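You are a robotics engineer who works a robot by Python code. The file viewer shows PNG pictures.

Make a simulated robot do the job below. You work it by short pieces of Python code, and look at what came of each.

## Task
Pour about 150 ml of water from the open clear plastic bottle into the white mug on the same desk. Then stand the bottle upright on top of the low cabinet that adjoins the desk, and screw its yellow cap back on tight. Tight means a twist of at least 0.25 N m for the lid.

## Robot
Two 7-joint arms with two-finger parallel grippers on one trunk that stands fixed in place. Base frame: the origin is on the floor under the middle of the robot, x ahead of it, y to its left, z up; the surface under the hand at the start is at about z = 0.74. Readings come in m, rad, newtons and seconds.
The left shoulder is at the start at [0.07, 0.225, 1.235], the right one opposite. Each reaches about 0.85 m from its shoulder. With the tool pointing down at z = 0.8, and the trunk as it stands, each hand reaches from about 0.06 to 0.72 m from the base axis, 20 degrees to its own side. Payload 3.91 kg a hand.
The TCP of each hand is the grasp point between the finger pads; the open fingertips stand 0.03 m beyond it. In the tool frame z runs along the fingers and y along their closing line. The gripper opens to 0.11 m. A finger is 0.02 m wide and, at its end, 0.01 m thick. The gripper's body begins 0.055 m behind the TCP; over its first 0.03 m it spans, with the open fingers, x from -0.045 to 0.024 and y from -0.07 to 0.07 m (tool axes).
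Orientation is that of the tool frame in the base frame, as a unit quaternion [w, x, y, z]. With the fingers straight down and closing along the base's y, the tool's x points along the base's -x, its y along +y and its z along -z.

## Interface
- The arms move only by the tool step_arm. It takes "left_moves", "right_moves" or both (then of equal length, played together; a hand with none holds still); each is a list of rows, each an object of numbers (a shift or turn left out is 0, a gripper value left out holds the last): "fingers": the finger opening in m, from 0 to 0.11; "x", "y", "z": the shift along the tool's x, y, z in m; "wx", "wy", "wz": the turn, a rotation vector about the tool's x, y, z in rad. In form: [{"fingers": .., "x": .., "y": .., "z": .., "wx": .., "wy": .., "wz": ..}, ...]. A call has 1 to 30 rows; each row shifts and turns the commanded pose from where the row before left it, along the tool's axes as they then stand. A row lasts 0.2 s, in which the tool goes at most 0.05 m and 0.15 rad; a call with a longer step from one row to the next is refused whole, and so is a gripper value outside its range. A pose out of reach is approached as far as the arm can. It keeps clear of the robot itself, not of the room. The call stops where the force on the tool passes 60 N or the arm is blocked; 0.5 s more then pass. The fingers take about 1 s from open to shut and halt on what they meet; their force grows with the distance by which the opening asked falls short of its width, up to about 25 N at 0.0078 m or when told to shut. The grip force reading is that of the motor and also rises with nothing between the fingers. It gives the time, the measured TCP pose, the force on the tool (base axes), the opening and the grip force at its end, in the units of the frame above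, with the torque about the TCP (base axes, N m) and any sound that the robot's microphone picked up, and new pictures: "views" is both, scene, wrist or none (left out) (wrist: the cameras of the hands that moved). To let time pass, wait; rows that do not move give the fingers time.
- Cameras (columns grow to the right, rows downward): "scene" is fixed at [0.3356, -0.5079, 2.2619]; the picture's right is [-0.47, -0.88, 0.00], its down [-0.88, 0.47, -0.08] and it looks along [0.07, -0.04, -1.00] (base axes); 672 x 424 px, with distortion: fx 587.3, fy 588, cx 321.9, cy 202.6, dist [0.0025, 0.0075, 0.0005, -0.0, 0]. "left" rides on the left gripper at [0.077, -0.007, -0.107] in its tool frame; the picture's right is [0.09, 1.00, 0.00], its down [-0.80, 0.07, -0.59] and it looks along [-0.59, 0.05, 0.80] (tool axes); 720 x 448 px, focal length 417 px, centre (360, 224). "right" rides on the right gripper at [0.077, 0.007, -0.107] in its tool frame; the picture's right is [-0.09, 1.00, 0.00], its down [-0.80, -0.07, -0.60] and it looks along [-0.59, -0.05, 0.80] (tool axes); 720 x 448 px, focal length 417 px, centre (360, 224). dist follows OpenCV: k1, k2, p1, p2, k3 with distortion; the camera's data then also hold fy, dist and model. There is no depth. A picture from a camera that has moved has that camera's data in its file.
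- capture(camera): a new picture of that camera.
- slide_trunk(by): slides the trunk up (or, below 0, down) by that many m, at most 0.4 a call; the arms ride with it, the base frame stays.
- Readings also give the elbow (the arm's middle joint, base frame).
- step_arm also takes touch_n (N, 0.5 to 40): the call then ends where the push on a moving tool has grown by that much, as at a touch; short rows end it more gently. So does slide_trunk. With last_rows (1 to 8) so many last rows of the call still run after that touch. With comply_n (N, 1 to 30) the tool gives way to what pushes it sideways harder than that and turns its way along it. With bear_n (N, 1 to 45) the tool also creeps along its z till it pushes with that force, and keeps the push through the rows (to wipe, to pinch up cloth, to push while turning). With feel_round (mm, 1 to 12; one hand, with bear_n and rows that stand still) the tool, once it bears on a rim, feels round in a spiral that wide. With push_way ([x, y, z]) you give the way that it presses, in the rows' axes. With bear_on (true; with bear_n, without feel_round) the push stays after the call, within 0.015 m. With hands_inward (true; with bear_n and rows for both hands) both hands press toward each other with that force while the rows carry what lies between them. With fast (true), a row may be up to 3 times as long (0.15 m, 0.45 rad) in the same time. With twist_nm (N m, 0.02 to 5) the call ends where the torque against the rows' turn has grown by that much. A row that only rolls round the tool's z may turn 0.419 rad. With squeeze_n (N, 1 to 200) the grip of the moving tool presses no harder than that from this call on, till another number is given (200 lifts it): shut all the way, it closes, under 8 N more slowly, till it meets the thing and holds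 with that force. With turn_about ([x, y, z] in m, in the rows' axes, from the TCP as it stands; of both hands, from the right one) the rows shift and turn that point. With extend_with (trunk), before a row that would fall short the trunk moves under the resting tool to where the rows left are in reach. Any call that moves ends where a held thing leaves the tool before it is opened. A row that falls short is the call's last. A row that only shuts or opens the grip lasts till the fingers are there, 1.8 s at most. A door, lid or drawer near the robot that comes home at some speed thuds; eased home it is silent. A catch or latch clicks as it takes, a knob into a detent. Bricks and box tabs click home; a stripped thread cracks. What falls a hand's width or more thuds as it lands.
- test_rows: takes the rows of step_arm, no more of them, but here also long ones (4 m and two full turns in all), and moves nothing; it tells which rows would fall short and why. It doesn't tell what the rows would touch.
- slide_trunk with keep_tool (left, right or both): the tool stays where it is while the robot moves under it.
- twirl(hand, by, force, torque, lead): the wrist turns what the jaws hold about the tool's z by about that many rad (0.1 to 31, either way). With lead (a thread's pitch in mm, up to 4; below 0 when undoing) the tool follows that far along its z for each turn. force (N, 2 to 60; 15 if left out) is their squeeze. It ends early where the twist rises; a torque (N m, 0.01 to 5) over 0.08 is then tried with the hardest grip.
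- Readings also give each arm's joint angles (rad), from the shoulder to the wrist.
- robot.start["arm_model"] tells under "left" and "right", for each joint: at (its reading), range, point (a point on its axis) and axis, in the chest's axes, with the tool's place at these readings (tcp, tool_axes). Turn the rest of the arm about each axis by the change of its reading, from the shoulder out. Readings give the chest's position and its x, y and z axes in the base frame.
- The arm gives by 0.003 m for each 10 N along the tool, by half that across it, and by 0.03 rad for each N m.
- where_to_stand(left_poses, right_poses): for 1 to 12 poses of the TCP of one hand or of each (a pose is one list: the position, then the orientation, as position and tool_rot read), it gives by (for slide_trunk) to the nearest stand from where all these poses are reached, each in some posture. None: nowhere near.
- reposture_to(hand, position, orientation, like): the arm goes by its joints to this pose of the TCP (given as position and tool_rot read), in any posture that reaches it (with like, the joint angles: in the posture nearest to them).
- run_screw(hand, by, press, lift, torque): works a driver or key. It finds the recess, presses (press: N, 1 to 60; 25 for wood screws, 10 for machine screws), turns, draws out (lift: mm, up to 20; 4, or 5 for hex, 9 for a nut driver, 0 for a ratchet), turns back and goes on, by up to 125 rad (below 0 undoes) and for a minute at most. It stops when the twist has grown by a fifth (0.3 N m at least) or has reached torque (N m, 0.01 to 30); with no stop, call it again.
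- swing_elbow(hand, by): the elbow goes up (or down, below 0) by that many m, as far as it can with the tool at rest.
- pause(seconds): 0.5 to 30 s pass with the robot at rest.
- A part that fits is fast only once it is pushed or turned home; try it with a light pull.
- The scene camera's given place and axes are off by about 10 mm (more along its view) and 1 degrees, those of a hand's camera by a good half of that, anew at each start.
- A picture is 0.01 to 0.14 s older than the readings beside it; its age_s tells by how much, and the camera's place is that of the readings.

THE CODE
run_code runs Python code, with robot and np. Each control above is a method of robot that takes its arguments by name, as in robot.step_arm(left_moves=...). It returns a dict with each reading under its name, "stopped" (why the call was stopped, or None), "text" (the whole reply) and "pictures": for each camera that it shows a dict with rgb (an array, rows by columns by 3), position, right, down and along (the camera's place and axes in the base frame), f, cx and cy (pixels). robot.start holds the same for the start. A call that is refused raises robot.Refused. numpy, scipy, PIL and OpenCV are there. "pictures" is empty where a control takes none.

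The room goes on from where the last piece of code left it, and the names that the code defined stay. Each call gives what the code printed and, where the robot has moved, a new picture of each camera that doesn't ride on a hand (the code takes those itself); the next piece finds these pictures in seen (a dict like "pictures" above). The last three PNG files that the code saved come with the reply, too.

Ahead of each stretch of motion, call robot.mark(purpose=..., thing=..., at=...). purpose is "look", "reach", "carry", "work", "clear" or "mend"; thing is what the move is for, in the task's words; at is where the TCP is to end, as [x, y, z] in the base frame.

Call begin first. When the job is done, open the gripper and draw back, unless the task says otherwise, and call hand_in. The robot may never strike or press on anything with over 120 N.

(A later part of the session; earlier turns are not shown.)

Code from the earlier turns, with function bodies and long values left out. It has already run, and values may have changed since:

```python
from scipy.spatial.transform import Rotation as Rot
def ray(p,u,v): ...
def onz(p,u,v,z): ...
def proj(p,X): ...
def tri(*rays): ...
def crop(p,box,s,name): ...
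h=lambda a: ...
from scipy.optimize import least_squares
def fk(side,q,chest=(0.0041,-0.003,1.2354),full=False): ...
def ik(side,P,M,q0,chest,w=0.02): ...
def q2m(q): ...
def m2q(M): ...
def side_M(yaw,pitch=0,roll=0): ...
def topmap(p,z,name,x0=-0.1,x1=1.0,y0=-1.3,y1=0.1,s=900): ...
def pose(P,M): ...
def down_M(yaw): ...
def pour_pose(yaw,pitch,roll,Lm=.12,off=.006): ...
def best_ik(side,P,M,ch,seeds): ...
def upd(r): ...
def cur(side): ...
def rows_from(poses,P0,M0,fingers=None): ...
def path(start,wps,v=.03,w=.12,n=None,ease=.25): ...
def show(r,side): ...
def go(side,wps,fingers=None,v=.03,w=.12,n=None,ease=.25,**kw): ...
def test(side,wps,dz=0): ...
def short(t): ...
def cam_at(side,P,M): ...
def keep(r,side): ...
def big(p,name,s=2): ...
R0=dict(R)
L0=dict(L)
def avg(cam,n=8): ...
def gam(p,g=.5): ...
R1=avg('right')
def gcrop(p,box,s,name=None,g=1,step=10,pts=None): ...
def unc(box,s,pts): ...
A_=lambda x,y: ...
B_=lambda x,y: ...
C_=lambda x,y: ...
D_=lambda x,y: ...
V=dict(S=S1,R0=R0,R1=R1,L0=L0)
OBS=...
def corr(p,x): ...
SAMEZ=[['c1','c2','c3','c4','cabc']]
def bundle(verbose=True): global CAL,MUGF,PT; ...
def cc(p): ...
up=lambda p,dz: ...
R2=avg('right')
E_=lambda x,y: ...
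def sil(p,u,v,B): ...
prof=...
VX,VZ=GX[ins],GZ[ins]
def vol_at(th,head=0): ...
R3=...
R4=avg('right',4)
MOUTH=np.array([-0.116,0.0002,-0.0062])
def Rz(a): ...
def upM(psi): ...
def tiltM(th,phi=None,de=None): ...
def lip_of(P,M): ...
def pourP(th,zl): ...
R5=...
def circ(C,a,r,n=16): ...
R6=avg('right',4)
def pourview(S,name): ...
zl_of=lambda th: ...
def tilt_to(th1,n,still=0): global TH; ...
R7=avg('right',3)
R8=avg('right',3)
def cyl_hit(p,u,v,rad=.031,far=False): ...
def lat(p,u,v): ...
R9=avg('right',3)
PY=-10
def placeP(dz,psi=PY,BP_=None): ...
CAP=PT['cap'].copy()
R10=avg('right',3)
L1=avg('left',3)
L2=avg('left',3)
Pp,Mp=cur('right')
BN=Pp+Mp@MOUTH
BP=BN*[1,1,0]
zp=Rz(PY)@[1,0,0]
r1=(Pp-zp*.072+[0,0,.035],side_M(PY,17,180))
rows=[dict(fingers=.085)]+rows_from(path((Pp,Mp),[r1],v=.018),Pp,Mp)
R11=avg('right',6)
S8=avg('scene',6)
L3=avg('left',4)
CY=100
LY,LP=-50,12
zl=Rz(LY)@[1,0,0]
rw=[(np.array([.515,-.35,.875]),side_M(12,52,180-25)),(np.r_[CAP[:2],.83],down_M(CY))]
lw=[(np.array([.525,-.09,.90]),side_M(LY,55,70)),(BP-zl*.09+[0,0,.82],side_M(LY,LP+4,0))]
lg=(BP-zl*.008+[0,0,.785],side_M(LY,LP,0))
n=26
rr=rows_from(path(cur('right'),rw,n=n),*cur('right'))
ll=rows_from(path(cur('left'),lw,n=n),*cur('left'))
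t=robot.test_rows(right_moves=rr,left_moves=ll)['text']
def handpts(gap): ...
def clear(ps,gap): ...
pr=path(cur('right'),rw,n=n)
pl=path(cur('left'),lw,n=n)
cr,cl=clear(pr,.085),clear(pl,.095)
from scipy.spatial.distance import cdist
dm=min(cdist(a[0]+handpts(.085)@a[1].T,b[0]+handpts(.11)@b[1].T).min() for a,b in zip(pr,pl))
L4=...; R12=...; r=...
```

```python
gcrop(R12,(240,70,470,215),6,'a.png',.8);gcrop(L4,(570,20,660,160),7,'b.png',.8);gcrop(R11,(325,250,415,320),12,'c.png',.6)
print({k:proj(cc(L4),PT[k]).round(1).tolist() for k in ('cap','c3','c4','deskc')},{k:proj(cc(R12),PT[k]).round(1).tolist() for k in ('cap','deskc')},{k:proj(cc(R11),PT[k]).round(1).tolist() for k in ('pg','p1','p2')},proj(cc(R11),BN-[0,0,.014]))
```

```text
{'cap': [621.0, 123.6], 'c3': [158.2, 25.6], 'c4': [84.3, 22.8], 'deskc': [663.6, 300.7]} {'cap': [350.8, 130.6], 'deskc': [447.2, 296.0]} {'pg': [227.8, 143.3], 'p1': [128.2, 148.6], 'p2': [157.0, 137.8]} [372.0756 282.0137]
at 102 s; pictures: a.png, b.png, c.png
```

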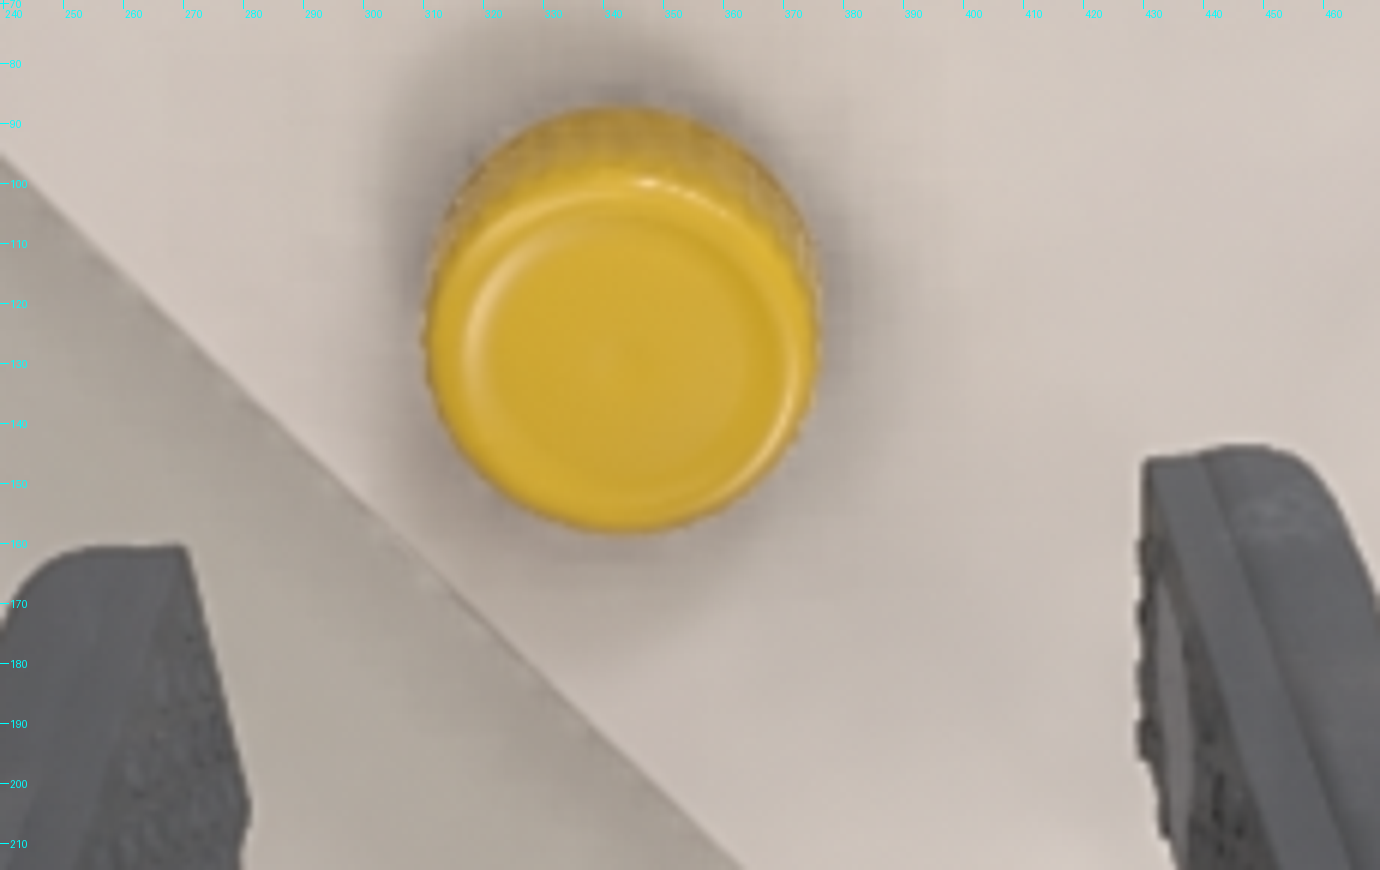

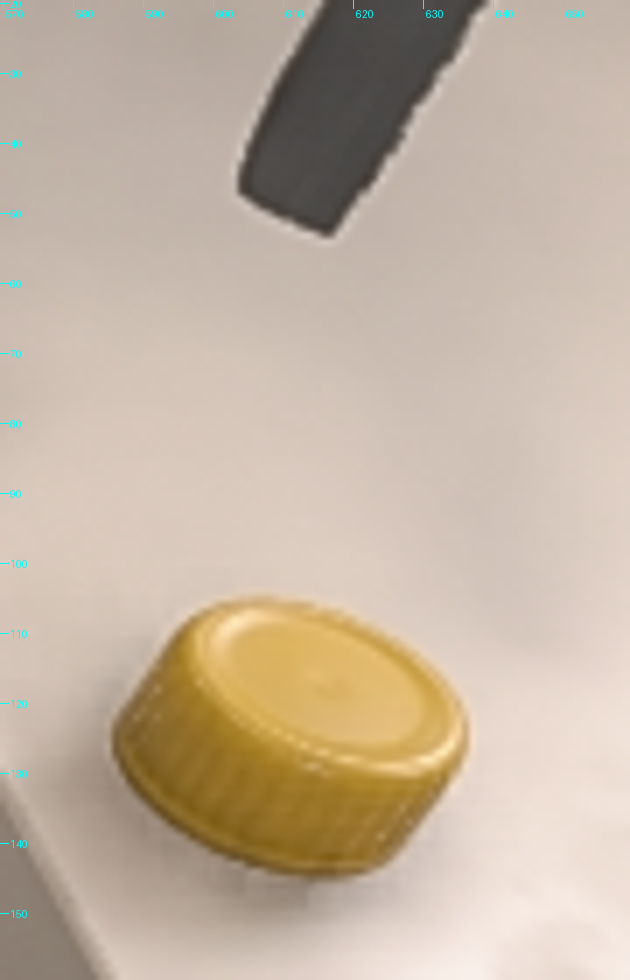

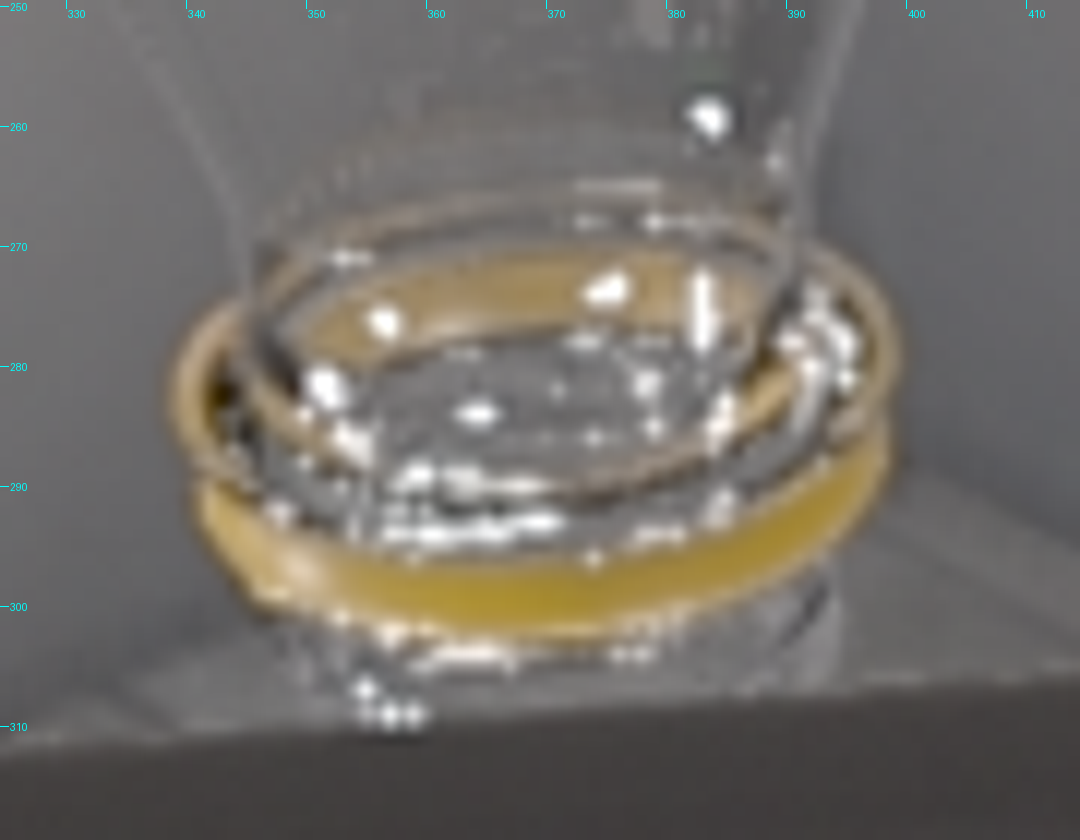

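```python
for p in (R0,R1,R2,R11,R12): print(p['M'].T@(p['position']-p['P']),p['M'].T@p['along'],p['M'].T@p['right'])
V.update(R11=R11,R12=R12,L4=L4,L3=L3)
F_=lambda x,y:unc((240,70),6,[(x,y)])[0];G_=lambda x,y:unc((570,20),7,[(x,y)])[0]
OBS['cap']['R12']=F_(620,360);OBS['cap']['L4']=G_(325,681)
OBS['deskc']['R12']=h((892,588));OBS['deskc']['L4']=h((1309,581))
OBS['c3']['L4']=h((332,37));OBS['c4']['L4']=h((185,29));OBS['cabc']['L3']=h((720,545))
OBS['pg']['R11']=h((451,290));OBS['p1']['R11']=h((254,306));OBS['p2']['R11']=h((311,286))
OBS['ring2']={'R11':(369.6,285.8),'S':unc((160,160),9,[(221,298)])[0]}
OBS['rtip']={'L4':G_(333,238),'R12':F_(251,806)}
FING={'R0':(.1101,[(393,335),(426,421),(1019,279),(1007,371)]),'R12':(.0556,[(542,321),(563.5,409),(861,292.5),(859,383)]),'R11':(.0845,[(461,328),(489,414),(946,285),(940,377)]),
      'L0':(.11,[(436,295),(447,384),(1020,342),(993,425)]),'L4':(.0948,[(476,298),(485,388),(983,339),(958,423)])}
def bundle2():
    global CAL,PT,VW,FG
    names=list(OBS);vs=[k for k in V if k!='S']; X0=[tri(*[ray(V[v],*uv) for v,uv in OBS[n].items()])[0] for n in names]
    nv=len(vs)*6
    def unpack(x): return dict(scene=x[:6],right=x[6:12],left=x[12:18]),x[18:21],dict(zip(vs,x[21:21+nv].reshape(-1,6))),dict(zip(names,x[21+nv:].reshape(-1,3)))
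    def f(x):
        cal,fg,vw,pt=unpack(x); W0={k:corr(p,cal[p.get('side','scene')]) for k,p in V.items()}; W={k:(corr(W0[k],vw[k]) if k in vw else W0[k]) for k in V}
        res=[cal['scene']/[.008,.008,.015,.012,.012,.012],cal['right']/([.003]*3+[.006]*3),cal['left']/([.003]*3+[.006]*3),(fg-[.01,.03,0])/[.001,.001,.0007]]
        res+=[vw[k]/([.0006]*3+[.002]*3) for k in vs]
        for n in names:
            for v,uv in OBS[n].items(): res.append((proj(W[v],pt[n])-uv)/(1.5 if n[0]=='p' and v=='R11' else .6))
        for k,(gap,uvs) in FING.items():
            X=np.array([[sx*fg[0],sy*(gap/2+fg[2]),fg[1]] for sy in(-1,1) for sx in(1,-1)])@V[k]['M'].T+V[k]['P']
            res.append(((proj(W0[k],X)-np.array([h(u) for u in uvs]))/1.).ravel())
        res.append([(pt['deskc'][2]-.74)/.004,(pt['ring'][2]-pt['ring2'][2]-.0501)/.001,(pt['deskc'][2]-pt['cabc'][2]-.0501)/.001])
        for g in SAMEZ: res.append([(pt[n][2]-pt[g[0]][2])/.0005 for n in g[1:]])
        return np.concatenate(res)
    s=least_squares(f,np.r_[np.zeros(18),.01,.03,0,np.zeros(nv),np.ravel(X0)],loss='soft_l1',x_scale=.01)
    CAL,FG,VW,PT=unpack(s.x);print('cost',s.cost,CAL,FG);[print(k,v) for k,v in VW.items()]
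    for n in names: print(n,PT[n],{v:(proj(corr(cc(V[v]),VW[v]) if v in VW else cc(V[v]),PT[n])-uv).round(1).tolist() for v,uv in OBS[n].items()})
bundle2()
```

```text
[ 0.0797  0.0071 -0.1062] [-0.5926 -0.0517  0.8038] [-0.0884  0.9961 -0.0011]
[ 0.0786  0.0062 -0.1058] [-0.5919 -0.0535  0.8043] [-0.0881  0.9961  0.0013]
[ 0.0778  0.0066 -0.107 ] [-0.5911 -0.0496  0.805 ] [-0.0864  0.9962 -0.002 ]
[ 0.0763  0.0059 -0.1077] [-0.5913 -0.0514  0.8047] [-0.086   0.9963  0.0004]
[ 0.0777  0.0059 -0.1076] [-0.5923 -0.052   0.8041] [-0.089   0.996  -0.0012]
cost 94.08743809359946 {'scene': array([-0.0019, -0.0015,  0.0071,  0.0045, -0.0036,  0.0017]), 'right': array([ 0.0004,  0.0032,  0.0011, -0.0058, -0.0035,  0.0083]), 'left': array([ 0.0063, -0.0008, -0.0069,  0.0017,  0.0004,  0.0029])} [0.0096 0.029  0.0013]
R0 [ 0.0001 -0.0004 -0.0003  0.0003 -0.0002 -0.0006]
R1 [ 0.0001  0.0003 -0.0001 -0.0016 -0.0003  0.0004]
L0 [ 0.      0.0001  0.0001 -0.0011  0.0013 -0.0002]
R2 [-0.0002 -0.0002 -0.      0.001  -0.0002 -0.0002]
R11 [ 0.0002  0.0001  0.0002 -0.0008  0.0007 -0.0001]
R12 [-0.0002 -0.0004 -0.      0.0008 -0.0005  0.0015]
L4 [-0.0002  0.0001 -0.0003 -0.0002 -0.0028 -0.0007]
L3 [-0.     -0.0004  0.      0.0021 -0.      0.0018]
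drv1 [ 0.5772 -0.9196  0.7668] {'S': [0.2, -0.2], 'R1': [-0.4, -0.1], 'R0': [0.1, -0.1], 'R2': [0.3, 0.0]}
drv2 [ 0.5466 -0.9449  0.7677] {'S': [-0.5, -0.2], 'R1': [-0.2, -0.0]}
green [ 0.4658 -1.0236  0.8514] {'S': [-0.0, -0.0], 'R1': [-0.0, -0.0]}
c1 [ 1.0677 -0.367   0.6899] {'S': [-0.2, 0.2], 'R1': [-0.0, 0.2], 'R2': [-0.1, -0.4]}
c2 [ 1.0168 -0.4194  0.6899] {'S': [0.1, -0.0], 'R1': [-0.2, 0.1], 'R2': [0.3, 0.0]}
c3 [ 0.9404 -0.3457  0.6899] {'S': [0.4, 0.2], 'R1': [-0.1, -0.1], 'R2': [-0.0, 0.0], 'L4': [-0.2, -0.1]}
c4 [ 0.9934 -0.2927  0.6901] {'S': [0.0, -0.3], 'R1': [0.2, 0.3], 'L0': [0.3, -0.4], 'R2': [-0.3, 0.0], 'L4': [0.0, 0.2]}
peg [ 0.677  -0.6948  0.9633] {'S': [-0.0, -0.2], 'R1': [0.4, -0.3], 'R2': [-0.5, 0.3]}
post [ 0.7421 -0.7094  0.9606] {'S': [0.2, -0.0], 'R1': [0.1, -0.0]}
moncorner [ 0.7923 -0.7172  0.8385] {'S': [0.1, -0.0], 'R1': [0.1, -0.0]}
p1 [ 0.7697 -0.5502  0.8311] {'S': [-0.0, 0.3], 'R1': [0.4, -0.2], 'R0': [-0.8, 0.3], 'R11': [0.1, -0.4]}
p2 [ 0.8183 -0.5522  0.8282] {'S': [0.3, 0.2], 'R1': [0.1, 0.2], 'R11': [0.4, -0.8]}
p3 [ 0.8292 -0.5368  0.8339] {'S': [0.1, -0.0], 'R1': [0.0, -0.0]}
cap [ 0.5084 -0.4532  0.7531] {'S': [-0.1, -0.4], 'R0': [0.0, 1.2], 'R12': [0.1, -0.0], 'L4': [0.2, 0.3]}
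deskc [ 0.4354 -0.3368  0.7397] {'S': [-0.0, 0.1], 'R0': [-0.3, -0.9], 'R12': [-0.5, 0.1], 'L4': [0.1, -0.1]}
cabc [0.7748 0.0022 0.6897] {'S': [-0.5, 0.1], 'L0': [-0.1, 0.1], 'R0': [0.7, -0.1], 'L3': [-0.6, -0.0]}
kbd [ 0.4075 -0.6492  0.7523] {'S': [-0.3, -0.2], 'R0': [-0.1, -0.1]}
ring [ 0.383  -0.5244  0.9395] {'S': [-0.1, 0.4], 'R0': [-0.0, 0.1], 'R2': [-0.0, 0.1]}
pg [ 0.805  -0.4602  0.8355] {'S': [0.3, -0.1], 'R2': [0.1, -0.2], 'R11': [0.5, 1.0]}
ring2 [ 0.6049 -0.2759  0.8902] {'R11': [-0.1, -0.1], 'S': [-0.1, 0.4]}
rtip [ 0.5303 -0.4408  0.7984] {'L4': [-0.1, -0.1], 'R12': [0.1, -0.0]}
at 102 s; pictures: none, as the robot has not moved
```

```python
MOUNT={}
for s_,ps_ in (('right',[R0,R1,R2,R3,R4,R5,R6,R7,R8,R9,R10,R11,R12]),('left',[L0,L1,L2,L3,L4])):
    T=np.array([p['M'].T@(p['position']-p['P']) for p in ps_]);Rm=Rot.from_matrix([p['M'].T@np.c_[p['right'],p['down'],p['along']] for p in ps_]).mean().as_matrix()
    print(s_,T.mean(0),T.std(0));MOUNT[s_]=(np.array([.077,.007 if s_=='right' else -.007,-.107]),Rm)
def toolpose(p):
    t,Rm=MOUNT[p['side']];M=Rot.from_matrix(np.c_[p['right'],p['down'],p['along']]@Rm.T).as_matrix();return p['position']-M@t,M
for k,p in V.items():
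    if k!='S':
        p.setdefault('Pr',p['P']);p['P'],p['M']=toolpose(p);print(k,p['P']-p['Pr'])
bundle2()
for p in (R12,):
    X=onz(cc(p),*F_(620,360),PT['cap'][2]);print('cap',X,'in tool',p['M'].T@(X-p['P']))
    print('radius',[np.round(np.linalg.norm((onz(cc(p),*F_(*u),PT['cap'][2]-.003)-X)[:2]),4) for u in((423,335),(821,320))])
    print('bottom',[(dz,np.round(np.linalg.norm((onz(cc(p),*F_(620,104),PT['cap'][2]-dz)-X)[:2]),4)) for dz in(.011,.012,.013,.014,.015)])
W=cc(L4)
print([np.round(sil(W,*h(u),PT['ring2']*[1,1,0]),4) for u in ((604,215),(860,225),(608,350),(824,360))])
```

```text
right [ 0.0779  0.0071 -0.1069] [0.0009 0.0011 0.0008]
left [ 0.0764 -0.0066 -0.1071] [0.001  0.0011 0.0009]
R0 [-0.0026  0.0003 -0.0007]
R1 [-0.0012 -0.0005 -0.0018]
L0 [ 0.0015 -0.0007  0.002 ]
R2 [-0.0003  0.0001 -0.0008]
R11 [-0.0006 -0.0008  0.0008]
R12 [ 0.0011 -0.0004  0.0006]
L4 [0.0015 0.     0.0013]
L3 [ 0.001   0.0013 -0.0004]
cost 25.264635288855484 {'scene': array([-0.0022, -0.0035,  0.0053,  0.0057, -0.004 ,  0.0026]), 'right': array([ 0.    ,  0.0021,  0.0013, -0.0072, -0.0033,  0.0071]), 'left': array([ 0.0061, -0.002 , -0.0067,  0.0016,  0.0012,  0.0006])} [0.0096 0.0282 0.0008]
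R0 [ 0.0001 -0.0003 -0.0003  0.0007 -0.0002 -0.0006]
R1 [ 0.0001  0.0004 -0.0001 -0.0015 -0.0003  0.0003]
L0 [ 0.      0.0001  0.0001 -0.0012  0.0012 -0.0002]
R2 [-0.0002 -0.0001  0.      0.0008 -0.0002 -0.    ]
R11 [ 0.0002  0.0001  0.0002 -0.0008  0.0008 -0.    ]
R12 [-0.     -0.0004  0.      0.0007 -0.0001  0.0012]
L4 [-0.0002  0.0003 -0.0005 -0.0006 -0.0027 -0.0006]
L3 [-0.     -0.0004 -0.      0.0019 -0.0001  0.0017]
drv1 [ 0.5775 -0.9189  0.7671] {'S': [0.2, -0.2], 'R1': [-0.3, -0.1], 'R0': [-0.0, -0.1], 'R2': [0.3, -0.0]}
drv2 [ 0.5469 -0.9443  0.7681] {'S': [-0.4, -0.2], 'R1': [-0.2, -0.0]}
green [ 0.4664 -1.0229  0.8516] {'S': [-0.0, -0.0], 'R1': [-0.0, -0.0]}
c1 [ 1.0675 -0.3663  0.6899] {'S': [-0.2, 0.2], 'R1': [-0.0, 0.2], 'R2': [-0.1, -0.4]}
c2 [ 1.0166 -0.4188  0.6899] {'S': [0.1, 0.0], 'R1': [-0.2, 0.1], 'R2': [0.3, 0.0]}
c3 [ 0.9403 -0.3452  0.6899] {'S': [0.4, 0.2], 'R1': [-0.1, -0.1], 'R2': [-0.0, 0.1], 'L4': [-0.2, -0.0]}
c4 [ 0.993  -0.2922  0.69  ] {'S': [-0.0, -0.2], 'R1': [0.1, 0.2], 'L0': [0.3, -0.5], 'R2': [-0.3, 0.0], 'L4': [-0.0, 0.2]}
peg [ 0.677  -0.6947  0.9633] {'S': [-0.0, -0.2], 'R1': [0.5, -0.3], 'R2': [-0.5, 0.3]}
post [ 0.742  -0.7092  0.9606] {'S': [0.2, -0.0], 'R1': [0.1, -0.0]}
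moncorner [ 0.7922 -0.7168  0.8386] {'S': [0.1, -0.0], 'R1': [0.1, -0.0]}
p1 [ 0.7695 -0.55    0.8313] {'S': [-0.0, 0.3], 'R1': [0.4, -0.2], 'R0': [-0.7, 0.3], 'R11': [0.0, -0.4]}
p2 [ 0.8182 -0.552   0.8283] {'S': [0.3, 0.2], 'R1': [0.1, 0.3], 'R11': [0.3, -0.8]}
p3 [ 0.829  -0.5366  0.834 ] {'S': [0.1, -0.0], 'R1': [0.0, -0.0]}
cap [ 0.509  -0.4533  0.7534] {'S': [-0.2, -0.5], 'R0': [0.2, 1.6], 'R12': [0.1, -0.1], 'L4': [0.2, 0.3]}
deskc [ 0.4358 -0.3369  0.7396] {'S': [-0.1, 0.0], 'R0': [-0.2, -0.6], 'R12': [-0.4, 0.1], 'L4': [0.1, -0.1]}
cabc [0.7744 0.0021 0.6897] {'S': [-0.5, 0.1], 'L0': [-0.1, 0.2], 'R0': [0.5, -0.2], 'L3': [-0.6, 0.0]}
kbd [ 0.4078 -0.6491  0.753 ] {'S': [-0.2, -0.2], 'R0': [-0.1, -0.1]}
ring [ 0.3833 -0.525   0.9396] {'S': [-0.0, 0.3], 'R0': [-0.1, 0.1], 'R2': [0.0, 0.1]}
pg [ 0.8048 -0.46    0.8356] {'S': [0.3, -0.1], 'R2': [0.0, -0.2], 'R11': [0.6, 0.9]}
ring2 [ 0.6048 -0.2765  0.8902] {'R11': [-0.0, -0.1], 'S': [-0.0, 0.3]}
rtip [ 0.5308 -0.4409  0.7986] {'L4': [0.0, 0.0], 'R12': [-0.0, 0.0]}
cap [ 0.5085 -0.4533  0.7534] in tool [-0.001  -0.0049  0.0733]
radius [np.float64(0.0153), np.float64(0.0155)]
bottom [(0.011, np.float64(0.0159)), (0.012, np.float64(0.0156)), (0.013, np.float64(0.0152)), (0.014, np.float64(0.0149)), (0.015, np.float64(0.0146))]
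[array([0.8002, 0.0338]), array([ 0.806, -0.031]), array([0.7515, 0.0339]), array([ 0.7574, -0.031 ])]
at 102 s; pictures: none, as the robot has not moved
```

```python
CAP=np.array([.5087,-.4533,.7534]);BP=np.array([.6054,-.276,0])
rg_=(np.r_[CAP[:2],.772],down_M(CY));lg=(BP-zl*.006+[0,0,.783],side_M(LY,LP,0))
sR=(R12['P'],R12['M']);sL=(L4['P'],L4['M'])
rr=rows_from(path(sR,[rg_],n=9,ease=.35),*sR,fingers=.046);ll=rows_from(path(sL,[lg],n=9,ease=.35),*sL)
r=upd(robot.step_arm(right_moves=rr,left_moves=ll));show(r,'right');show(r,'left')
def shot(side,n=5):
    p=avg(side,n);p['Pr']=p['P'];p['P'],p['M']=toolpose(p);print(side,'tcp',p['P'],'read',p['Pr'],'z axis',p['M'][:,2]);return p
R13=shot('right');L5=shot('left');big(R13,'a.png');big(L5,'b.png');gcrop(R13,(260,120,450,260),7,'c.png',.8)
```

```text
t 104.6 stopped None {'position': [0.5089, -0.4518, 0.7732], 'tool_rot': [-0.001, 0.766, -0.643, 0.002], 'force': [-0.3, 0.8, -0.6], 'moment': [0.0, 0.0, 0.0], 'finger_gap': 0.0463, 'grip_force': 0.0, 'joint angles': [1.951, 1.054, -2.201, 1.381, -1.309, 0.234, 0.124], 'elbow': [0.2258, -0.4789, 1.1051]} chest [0.0039, -0.0027, 1.0558]
  > left joints allow a turn about the tool's z of: [2.094, -2.793]
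  > right joints allow a turn about the tool's z of: [2.967, -3.142]
t 104.6 stopped None {'position': [0.6008, -0.2717, 0.7817], 'tool_rot': [0.265, 0.704, -0.33, 0.57], 'force': [0.5, -0.1, -0.1], 'moment': [0.0, -0.03, 0.0], 'finger_gap': 0.0948, 'grip_force': 0.1, 'joint angles': [1.335, -0.117, -2.049, 1.07, 0.286, -0.363, -1.497], 'elbow': [0.3544, 0.1711, 0.9761]} chest [0.0039, -0.0027, 1.0558]
  > left joints allow a turn about the tool's z of: [2.094, -2.793]
  > right joints allow a turn about the tool's z of: [2.967, -3.142]
right tcp [ 0.5094 -0.4515  0.773 ] read [ 0.5089 -0.4518  0.7732] z axis [ 0.0007  0.0018 -1.    ]
left tcp [ 0.601  -0.2729  0.782 ] read [ 0.6008 -0.2717  0.7817] z axis [ 0.6269 -0.7505 -0.2091]
at 105 s; pictures: scene, a.png, b.png, c.png
```

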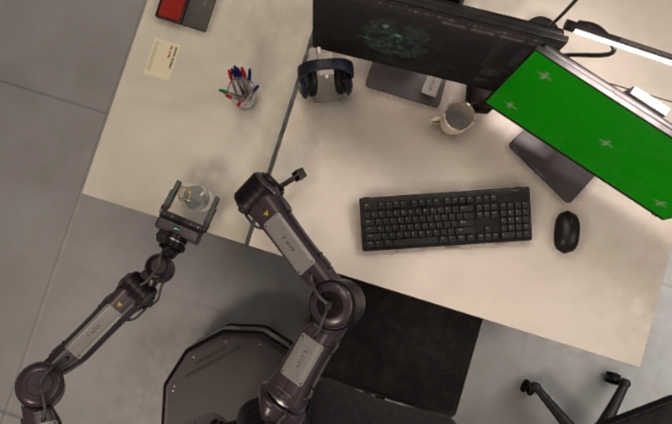

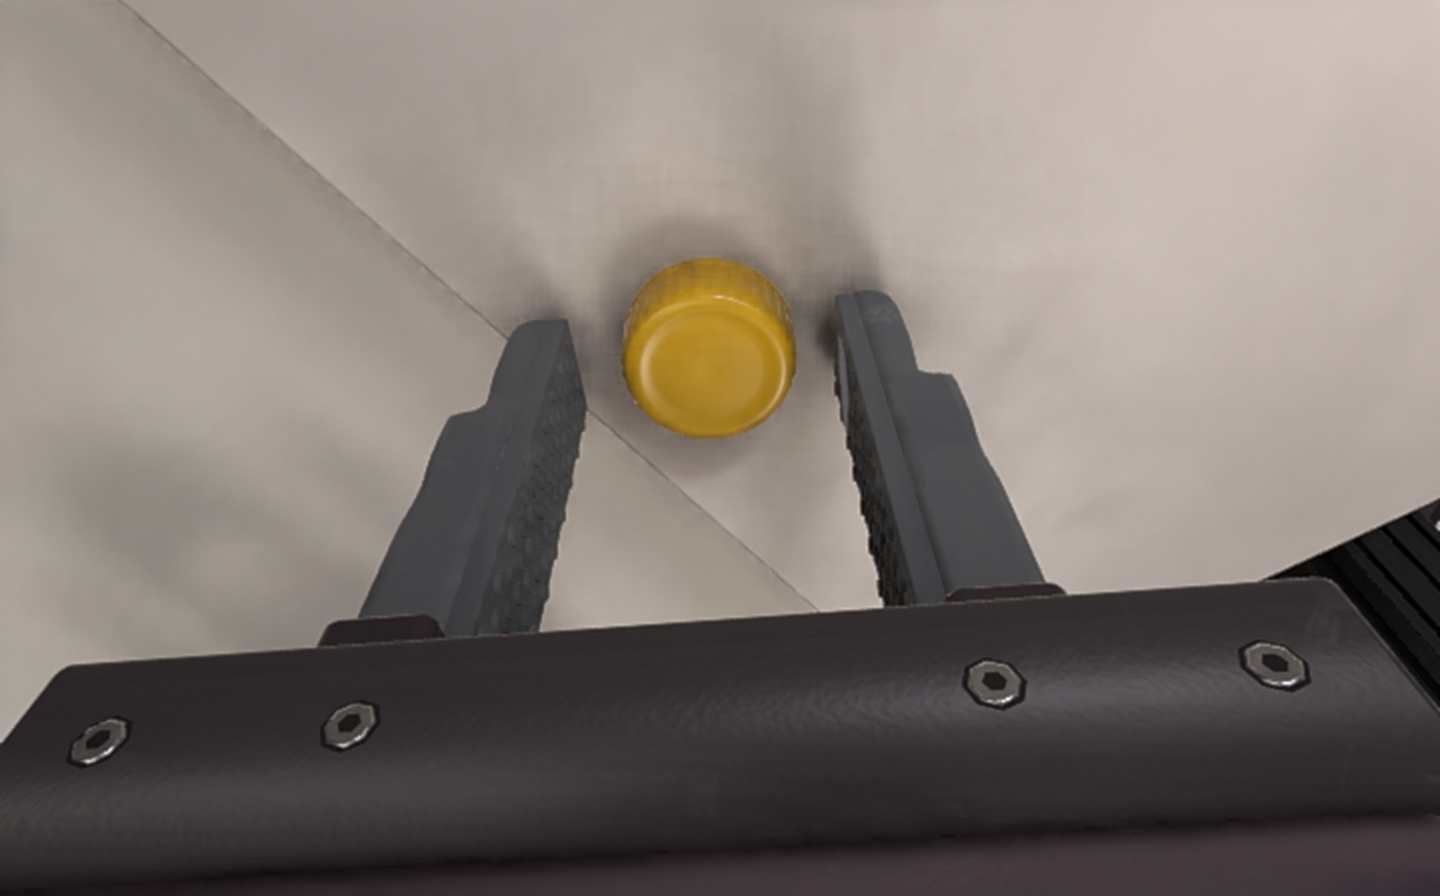

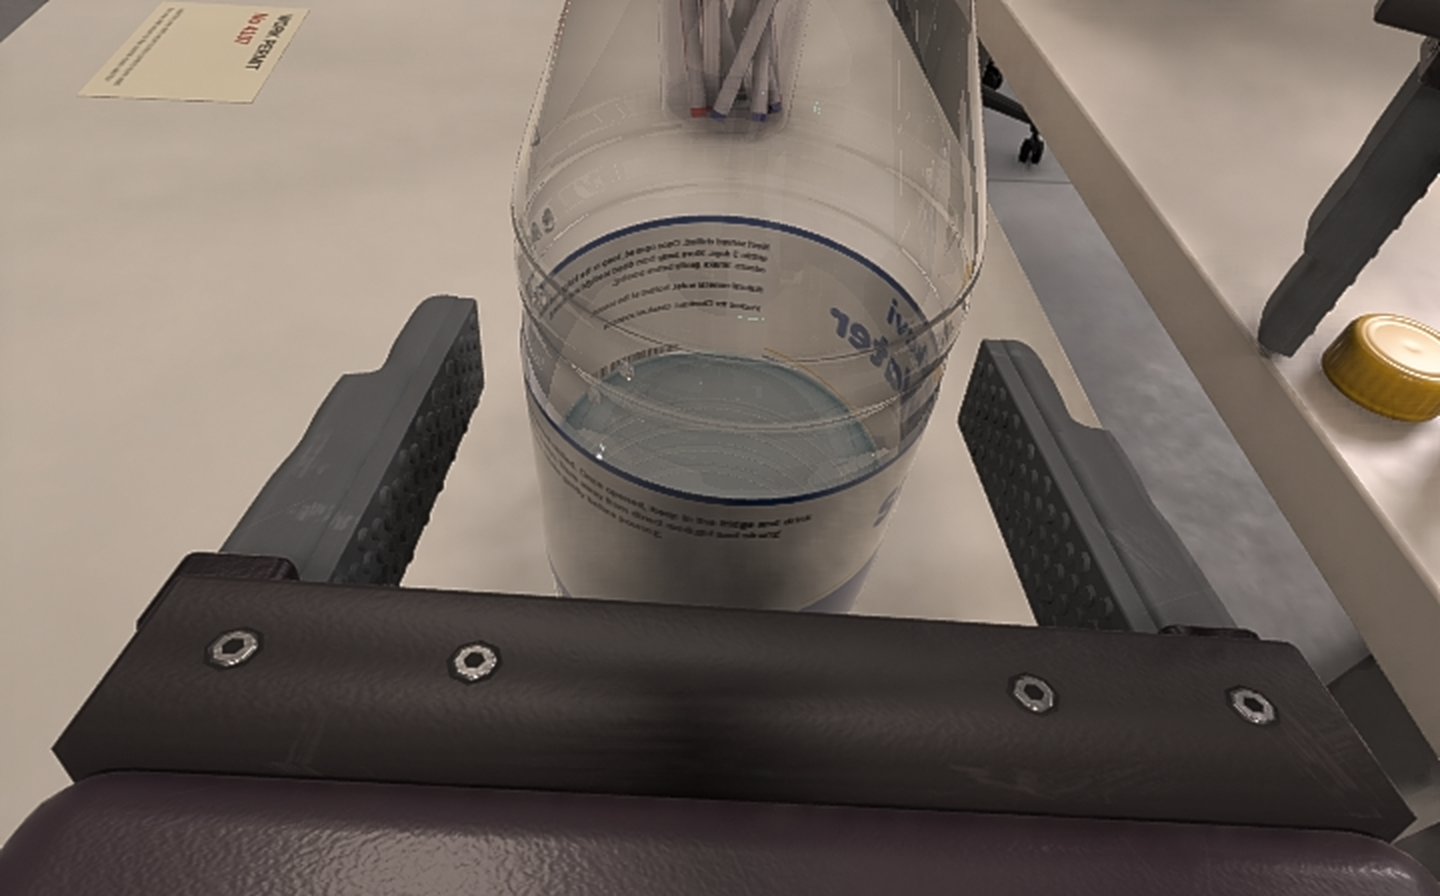

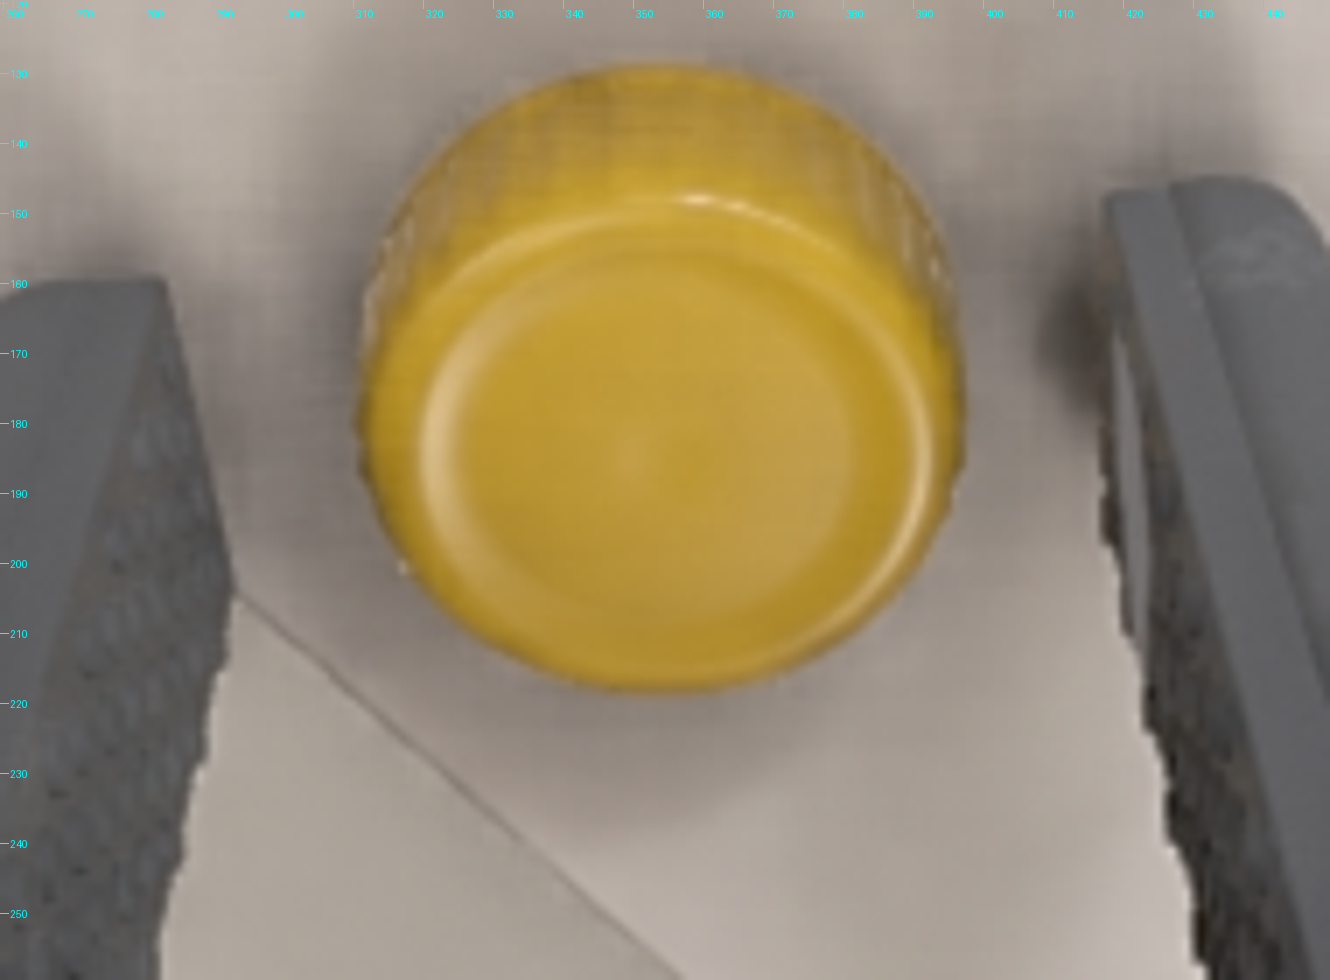

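```python
H_=lambda x,y:unc((260,120),7,[(x,y)])[0]
W=cc(R13)
for zc in (.752,.7534,.755):
    X=onz(W,*H_(662,452),zc);print(zc,X,'tool',R13['M'].T@(X-R13['P']),[np.round(np.linalg.norm((onz(W,*H_(*u),zc-.003)-X)[:2]),4) for u in((357,420),(965,400))])
print('tri',tri(ray(W,*H_(662,452)),ray(cc(R12),*F_(620,360)),ray(cc(L5),*h((1405,346)))))
W=cc(L5)
tips=R13['P']+np.array([[-.0096,-.024,.0282],[.0096,-.024,.0282]])@R13['M'].T
print(proj(W,tips)*2,proj(W,CAP)*2)
print([np.round(sil(W,*h(u),BP),4) for u in ((523,365),(937,400),(555,585),(868,565))])
def wall(W,u,v,rad,far):
    o,d=ray(W,u,v);oo=(o-BP)[:2];dd=d[:2];A=dd@dd;Bq=oo@dd;C=oo@oo-rad**2;return o+d*(-Bq+(1 if far else -1)*np.sqrt(Bq*Bq-A*C))/A
zw=wall(W,*h((706,352)),.0315,True)[2];zt=wall(W,*h((710,215)),.0323,True)[2];zn=wall(W,*h((745,498)),.0323,False)[2]
print('water',zw,'label top far/near',zt,zn)
W2=cc(R2);BP_=BP;BP=PT['ring']*[1,1,0]
w0=wall(W2,362,137.5,.0308,False)[2],wall(W2,362,141.5,.0308,True)[2];l0=wall(W2,*h((715,167)),.0323,False)[2];BP=BP_
print('before',w0,l0)
zw0=np.mean(w0);zw1=l0-(zt-zw);print('poured',((VZ<zw0)&(VZ>zw1)).sum()/1000)
gcrop(L5,(610,100,720,220),8,'a.png',.8,pts=list(proj(W,tips))+[proj(W,CAP)])
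```

```text
0.752 [ 0.5089 -0.4525  0.752 ] tool [0.001  0.0007 0.021 ] [np.float64(0.0157), np.float64(0.0155)]
0.7534 [ 0.509  -0.4533  0.7534] tool [0.0018 0.0008 0.0196] [np.float64(0.0155), np.float64(0.0154)]
0.755 [ 0.509  -0.4543  0.755 ] tool [0.0028 0.0009 0.018 ] [np.float64(0.0153), np.float64(0.0152)]
tri (array([ 0.5092, -0.4529,  0.7525]), [0.0003, 0.0007, 0.0009])
[[1291.7859  354.3121]
 [1298.3617  318.4008]] [1412.7809  344.8715]
[array([0.8007, 0.0322]), array([ 0.8039, -0.0322]), array([0.7396, 0.0315]), array([ 0.76  , -0.0315])]
water 0.7705587054629717 label top far/near 0.8028315360386523 0.8028398244884989
before (np.float64(0.8753464726397416), np.float64(0.8753502748872241)) 0.8530152453514288
poured 166.062
at 105 s; pictures: a.png
```

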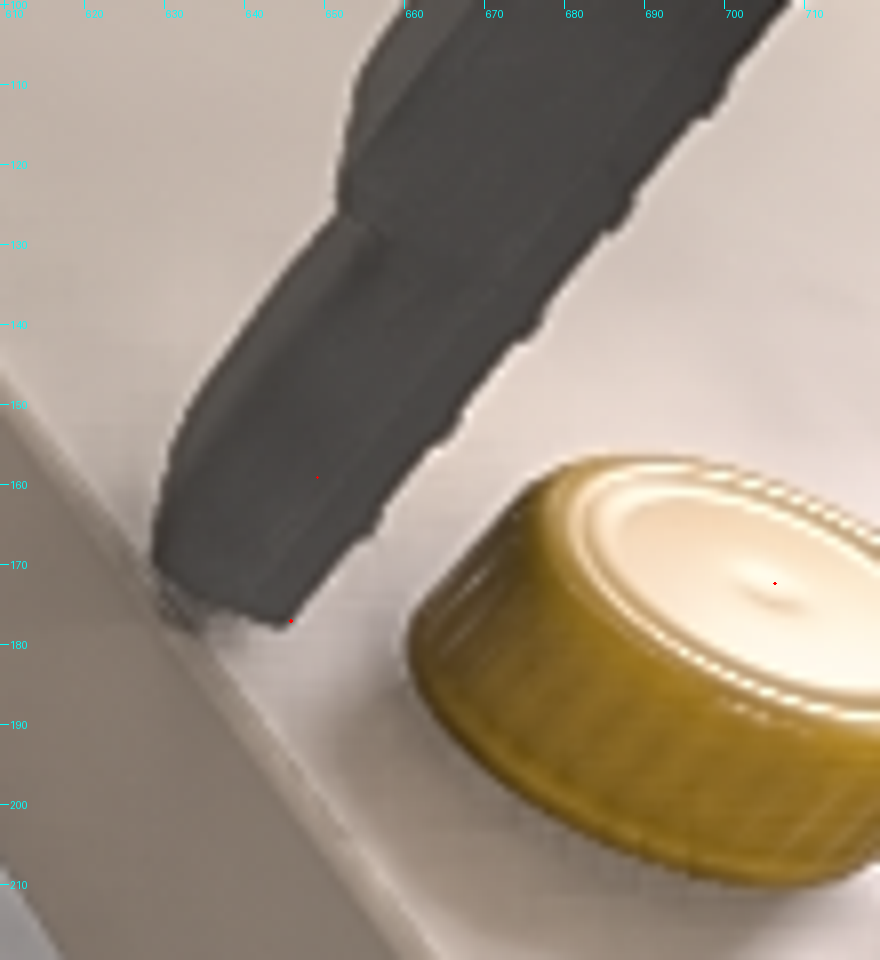

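```python
dl=L5['M'].T@(BP+[0,0,L5['P'][2]]-L5['P']);print(dl)
r=upd(robot.step_arm(right_moves=[dict(x=.0015,y=.0006,z=.002),dict(fingers=0),{},{}],left_moves=[dict(y=float(dl[1])),dict(fingers=0),{},{}],squeeze_n=18));show(r,'right');show(r,'left')
R14=shot('right');L6=shot('left');big(L6,'b.png');gcrop(R14,(260,120,450,260),7,'c.png',.8);gcrop(L6,(610,100,720,220),8,'a.png',.8)
```

```text
[ 0.0011 -0.0014  0.0051]
t 107.2 stopped None {'position': [0.5105, -0.4534, 0.7717], 'tool_rot': [-0.001, 0.766, -0.643, -0.001], 'force': [-0.5, 0.8, 0.4], 'mean force': [0.17, 0.01, 0.12], 'moment': [-0.01, 0.01, -0.03], 'finger_gap': 0.0311, 'grip_force': 14.8, 'joint angles': [1.944, 1.051, -2.201, 1.365, -1.306, 0.241, 0.113], 'elbow': [0.2255, -0.4756, 1.1045]} chest [0.0037, -0.0026, 1.0558]
  > left joints allow a turn about the tool's z of: [2.094, -2.793]
  > right joints allow a turn about the tool's z of: [2.967, -3.142]
t 107.2 stopped None {'position': [0.6017, -0.2691, 0.7811], 'tool_rot': [0.267, 0.703, -0.329, 0.571], 'force': [-0.8, 0.5, 0.9], 'mean force': [-0.07, 0.47, 0.72], 'moment': [0.06, -0.08, -0.02], 'finger_gap': 0.0617, 'grip_force': 14.7, 'joint angles': [1.333, -0.115, -2.049, 1.07, 0.29, -0.36, -1.497], 'elbow': [0.3556, 0.1701, 0.9782]} chest [0.0037, -0.0026, 1.0558]
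  > left joints allow a turn about the tool's z of: [2.094, -2.793]
  > right joints allow a turn about the tool's z of: [2.967, -3.142]
right tcp [ 0.5093 -0.4537  0.7712] read [ 0.5105 -0.4534  0.7717] z axis [-0.0016  0.0066 -1.    ]
left tcp [ 0.6025 -0.2701  0.7823] read [ 0.6017 -0.2691  0.7811] z axis [ 0.6266 -0.751  -0.2084]
at 107 s; pictures: scene, b.png, c.png, a.png
```

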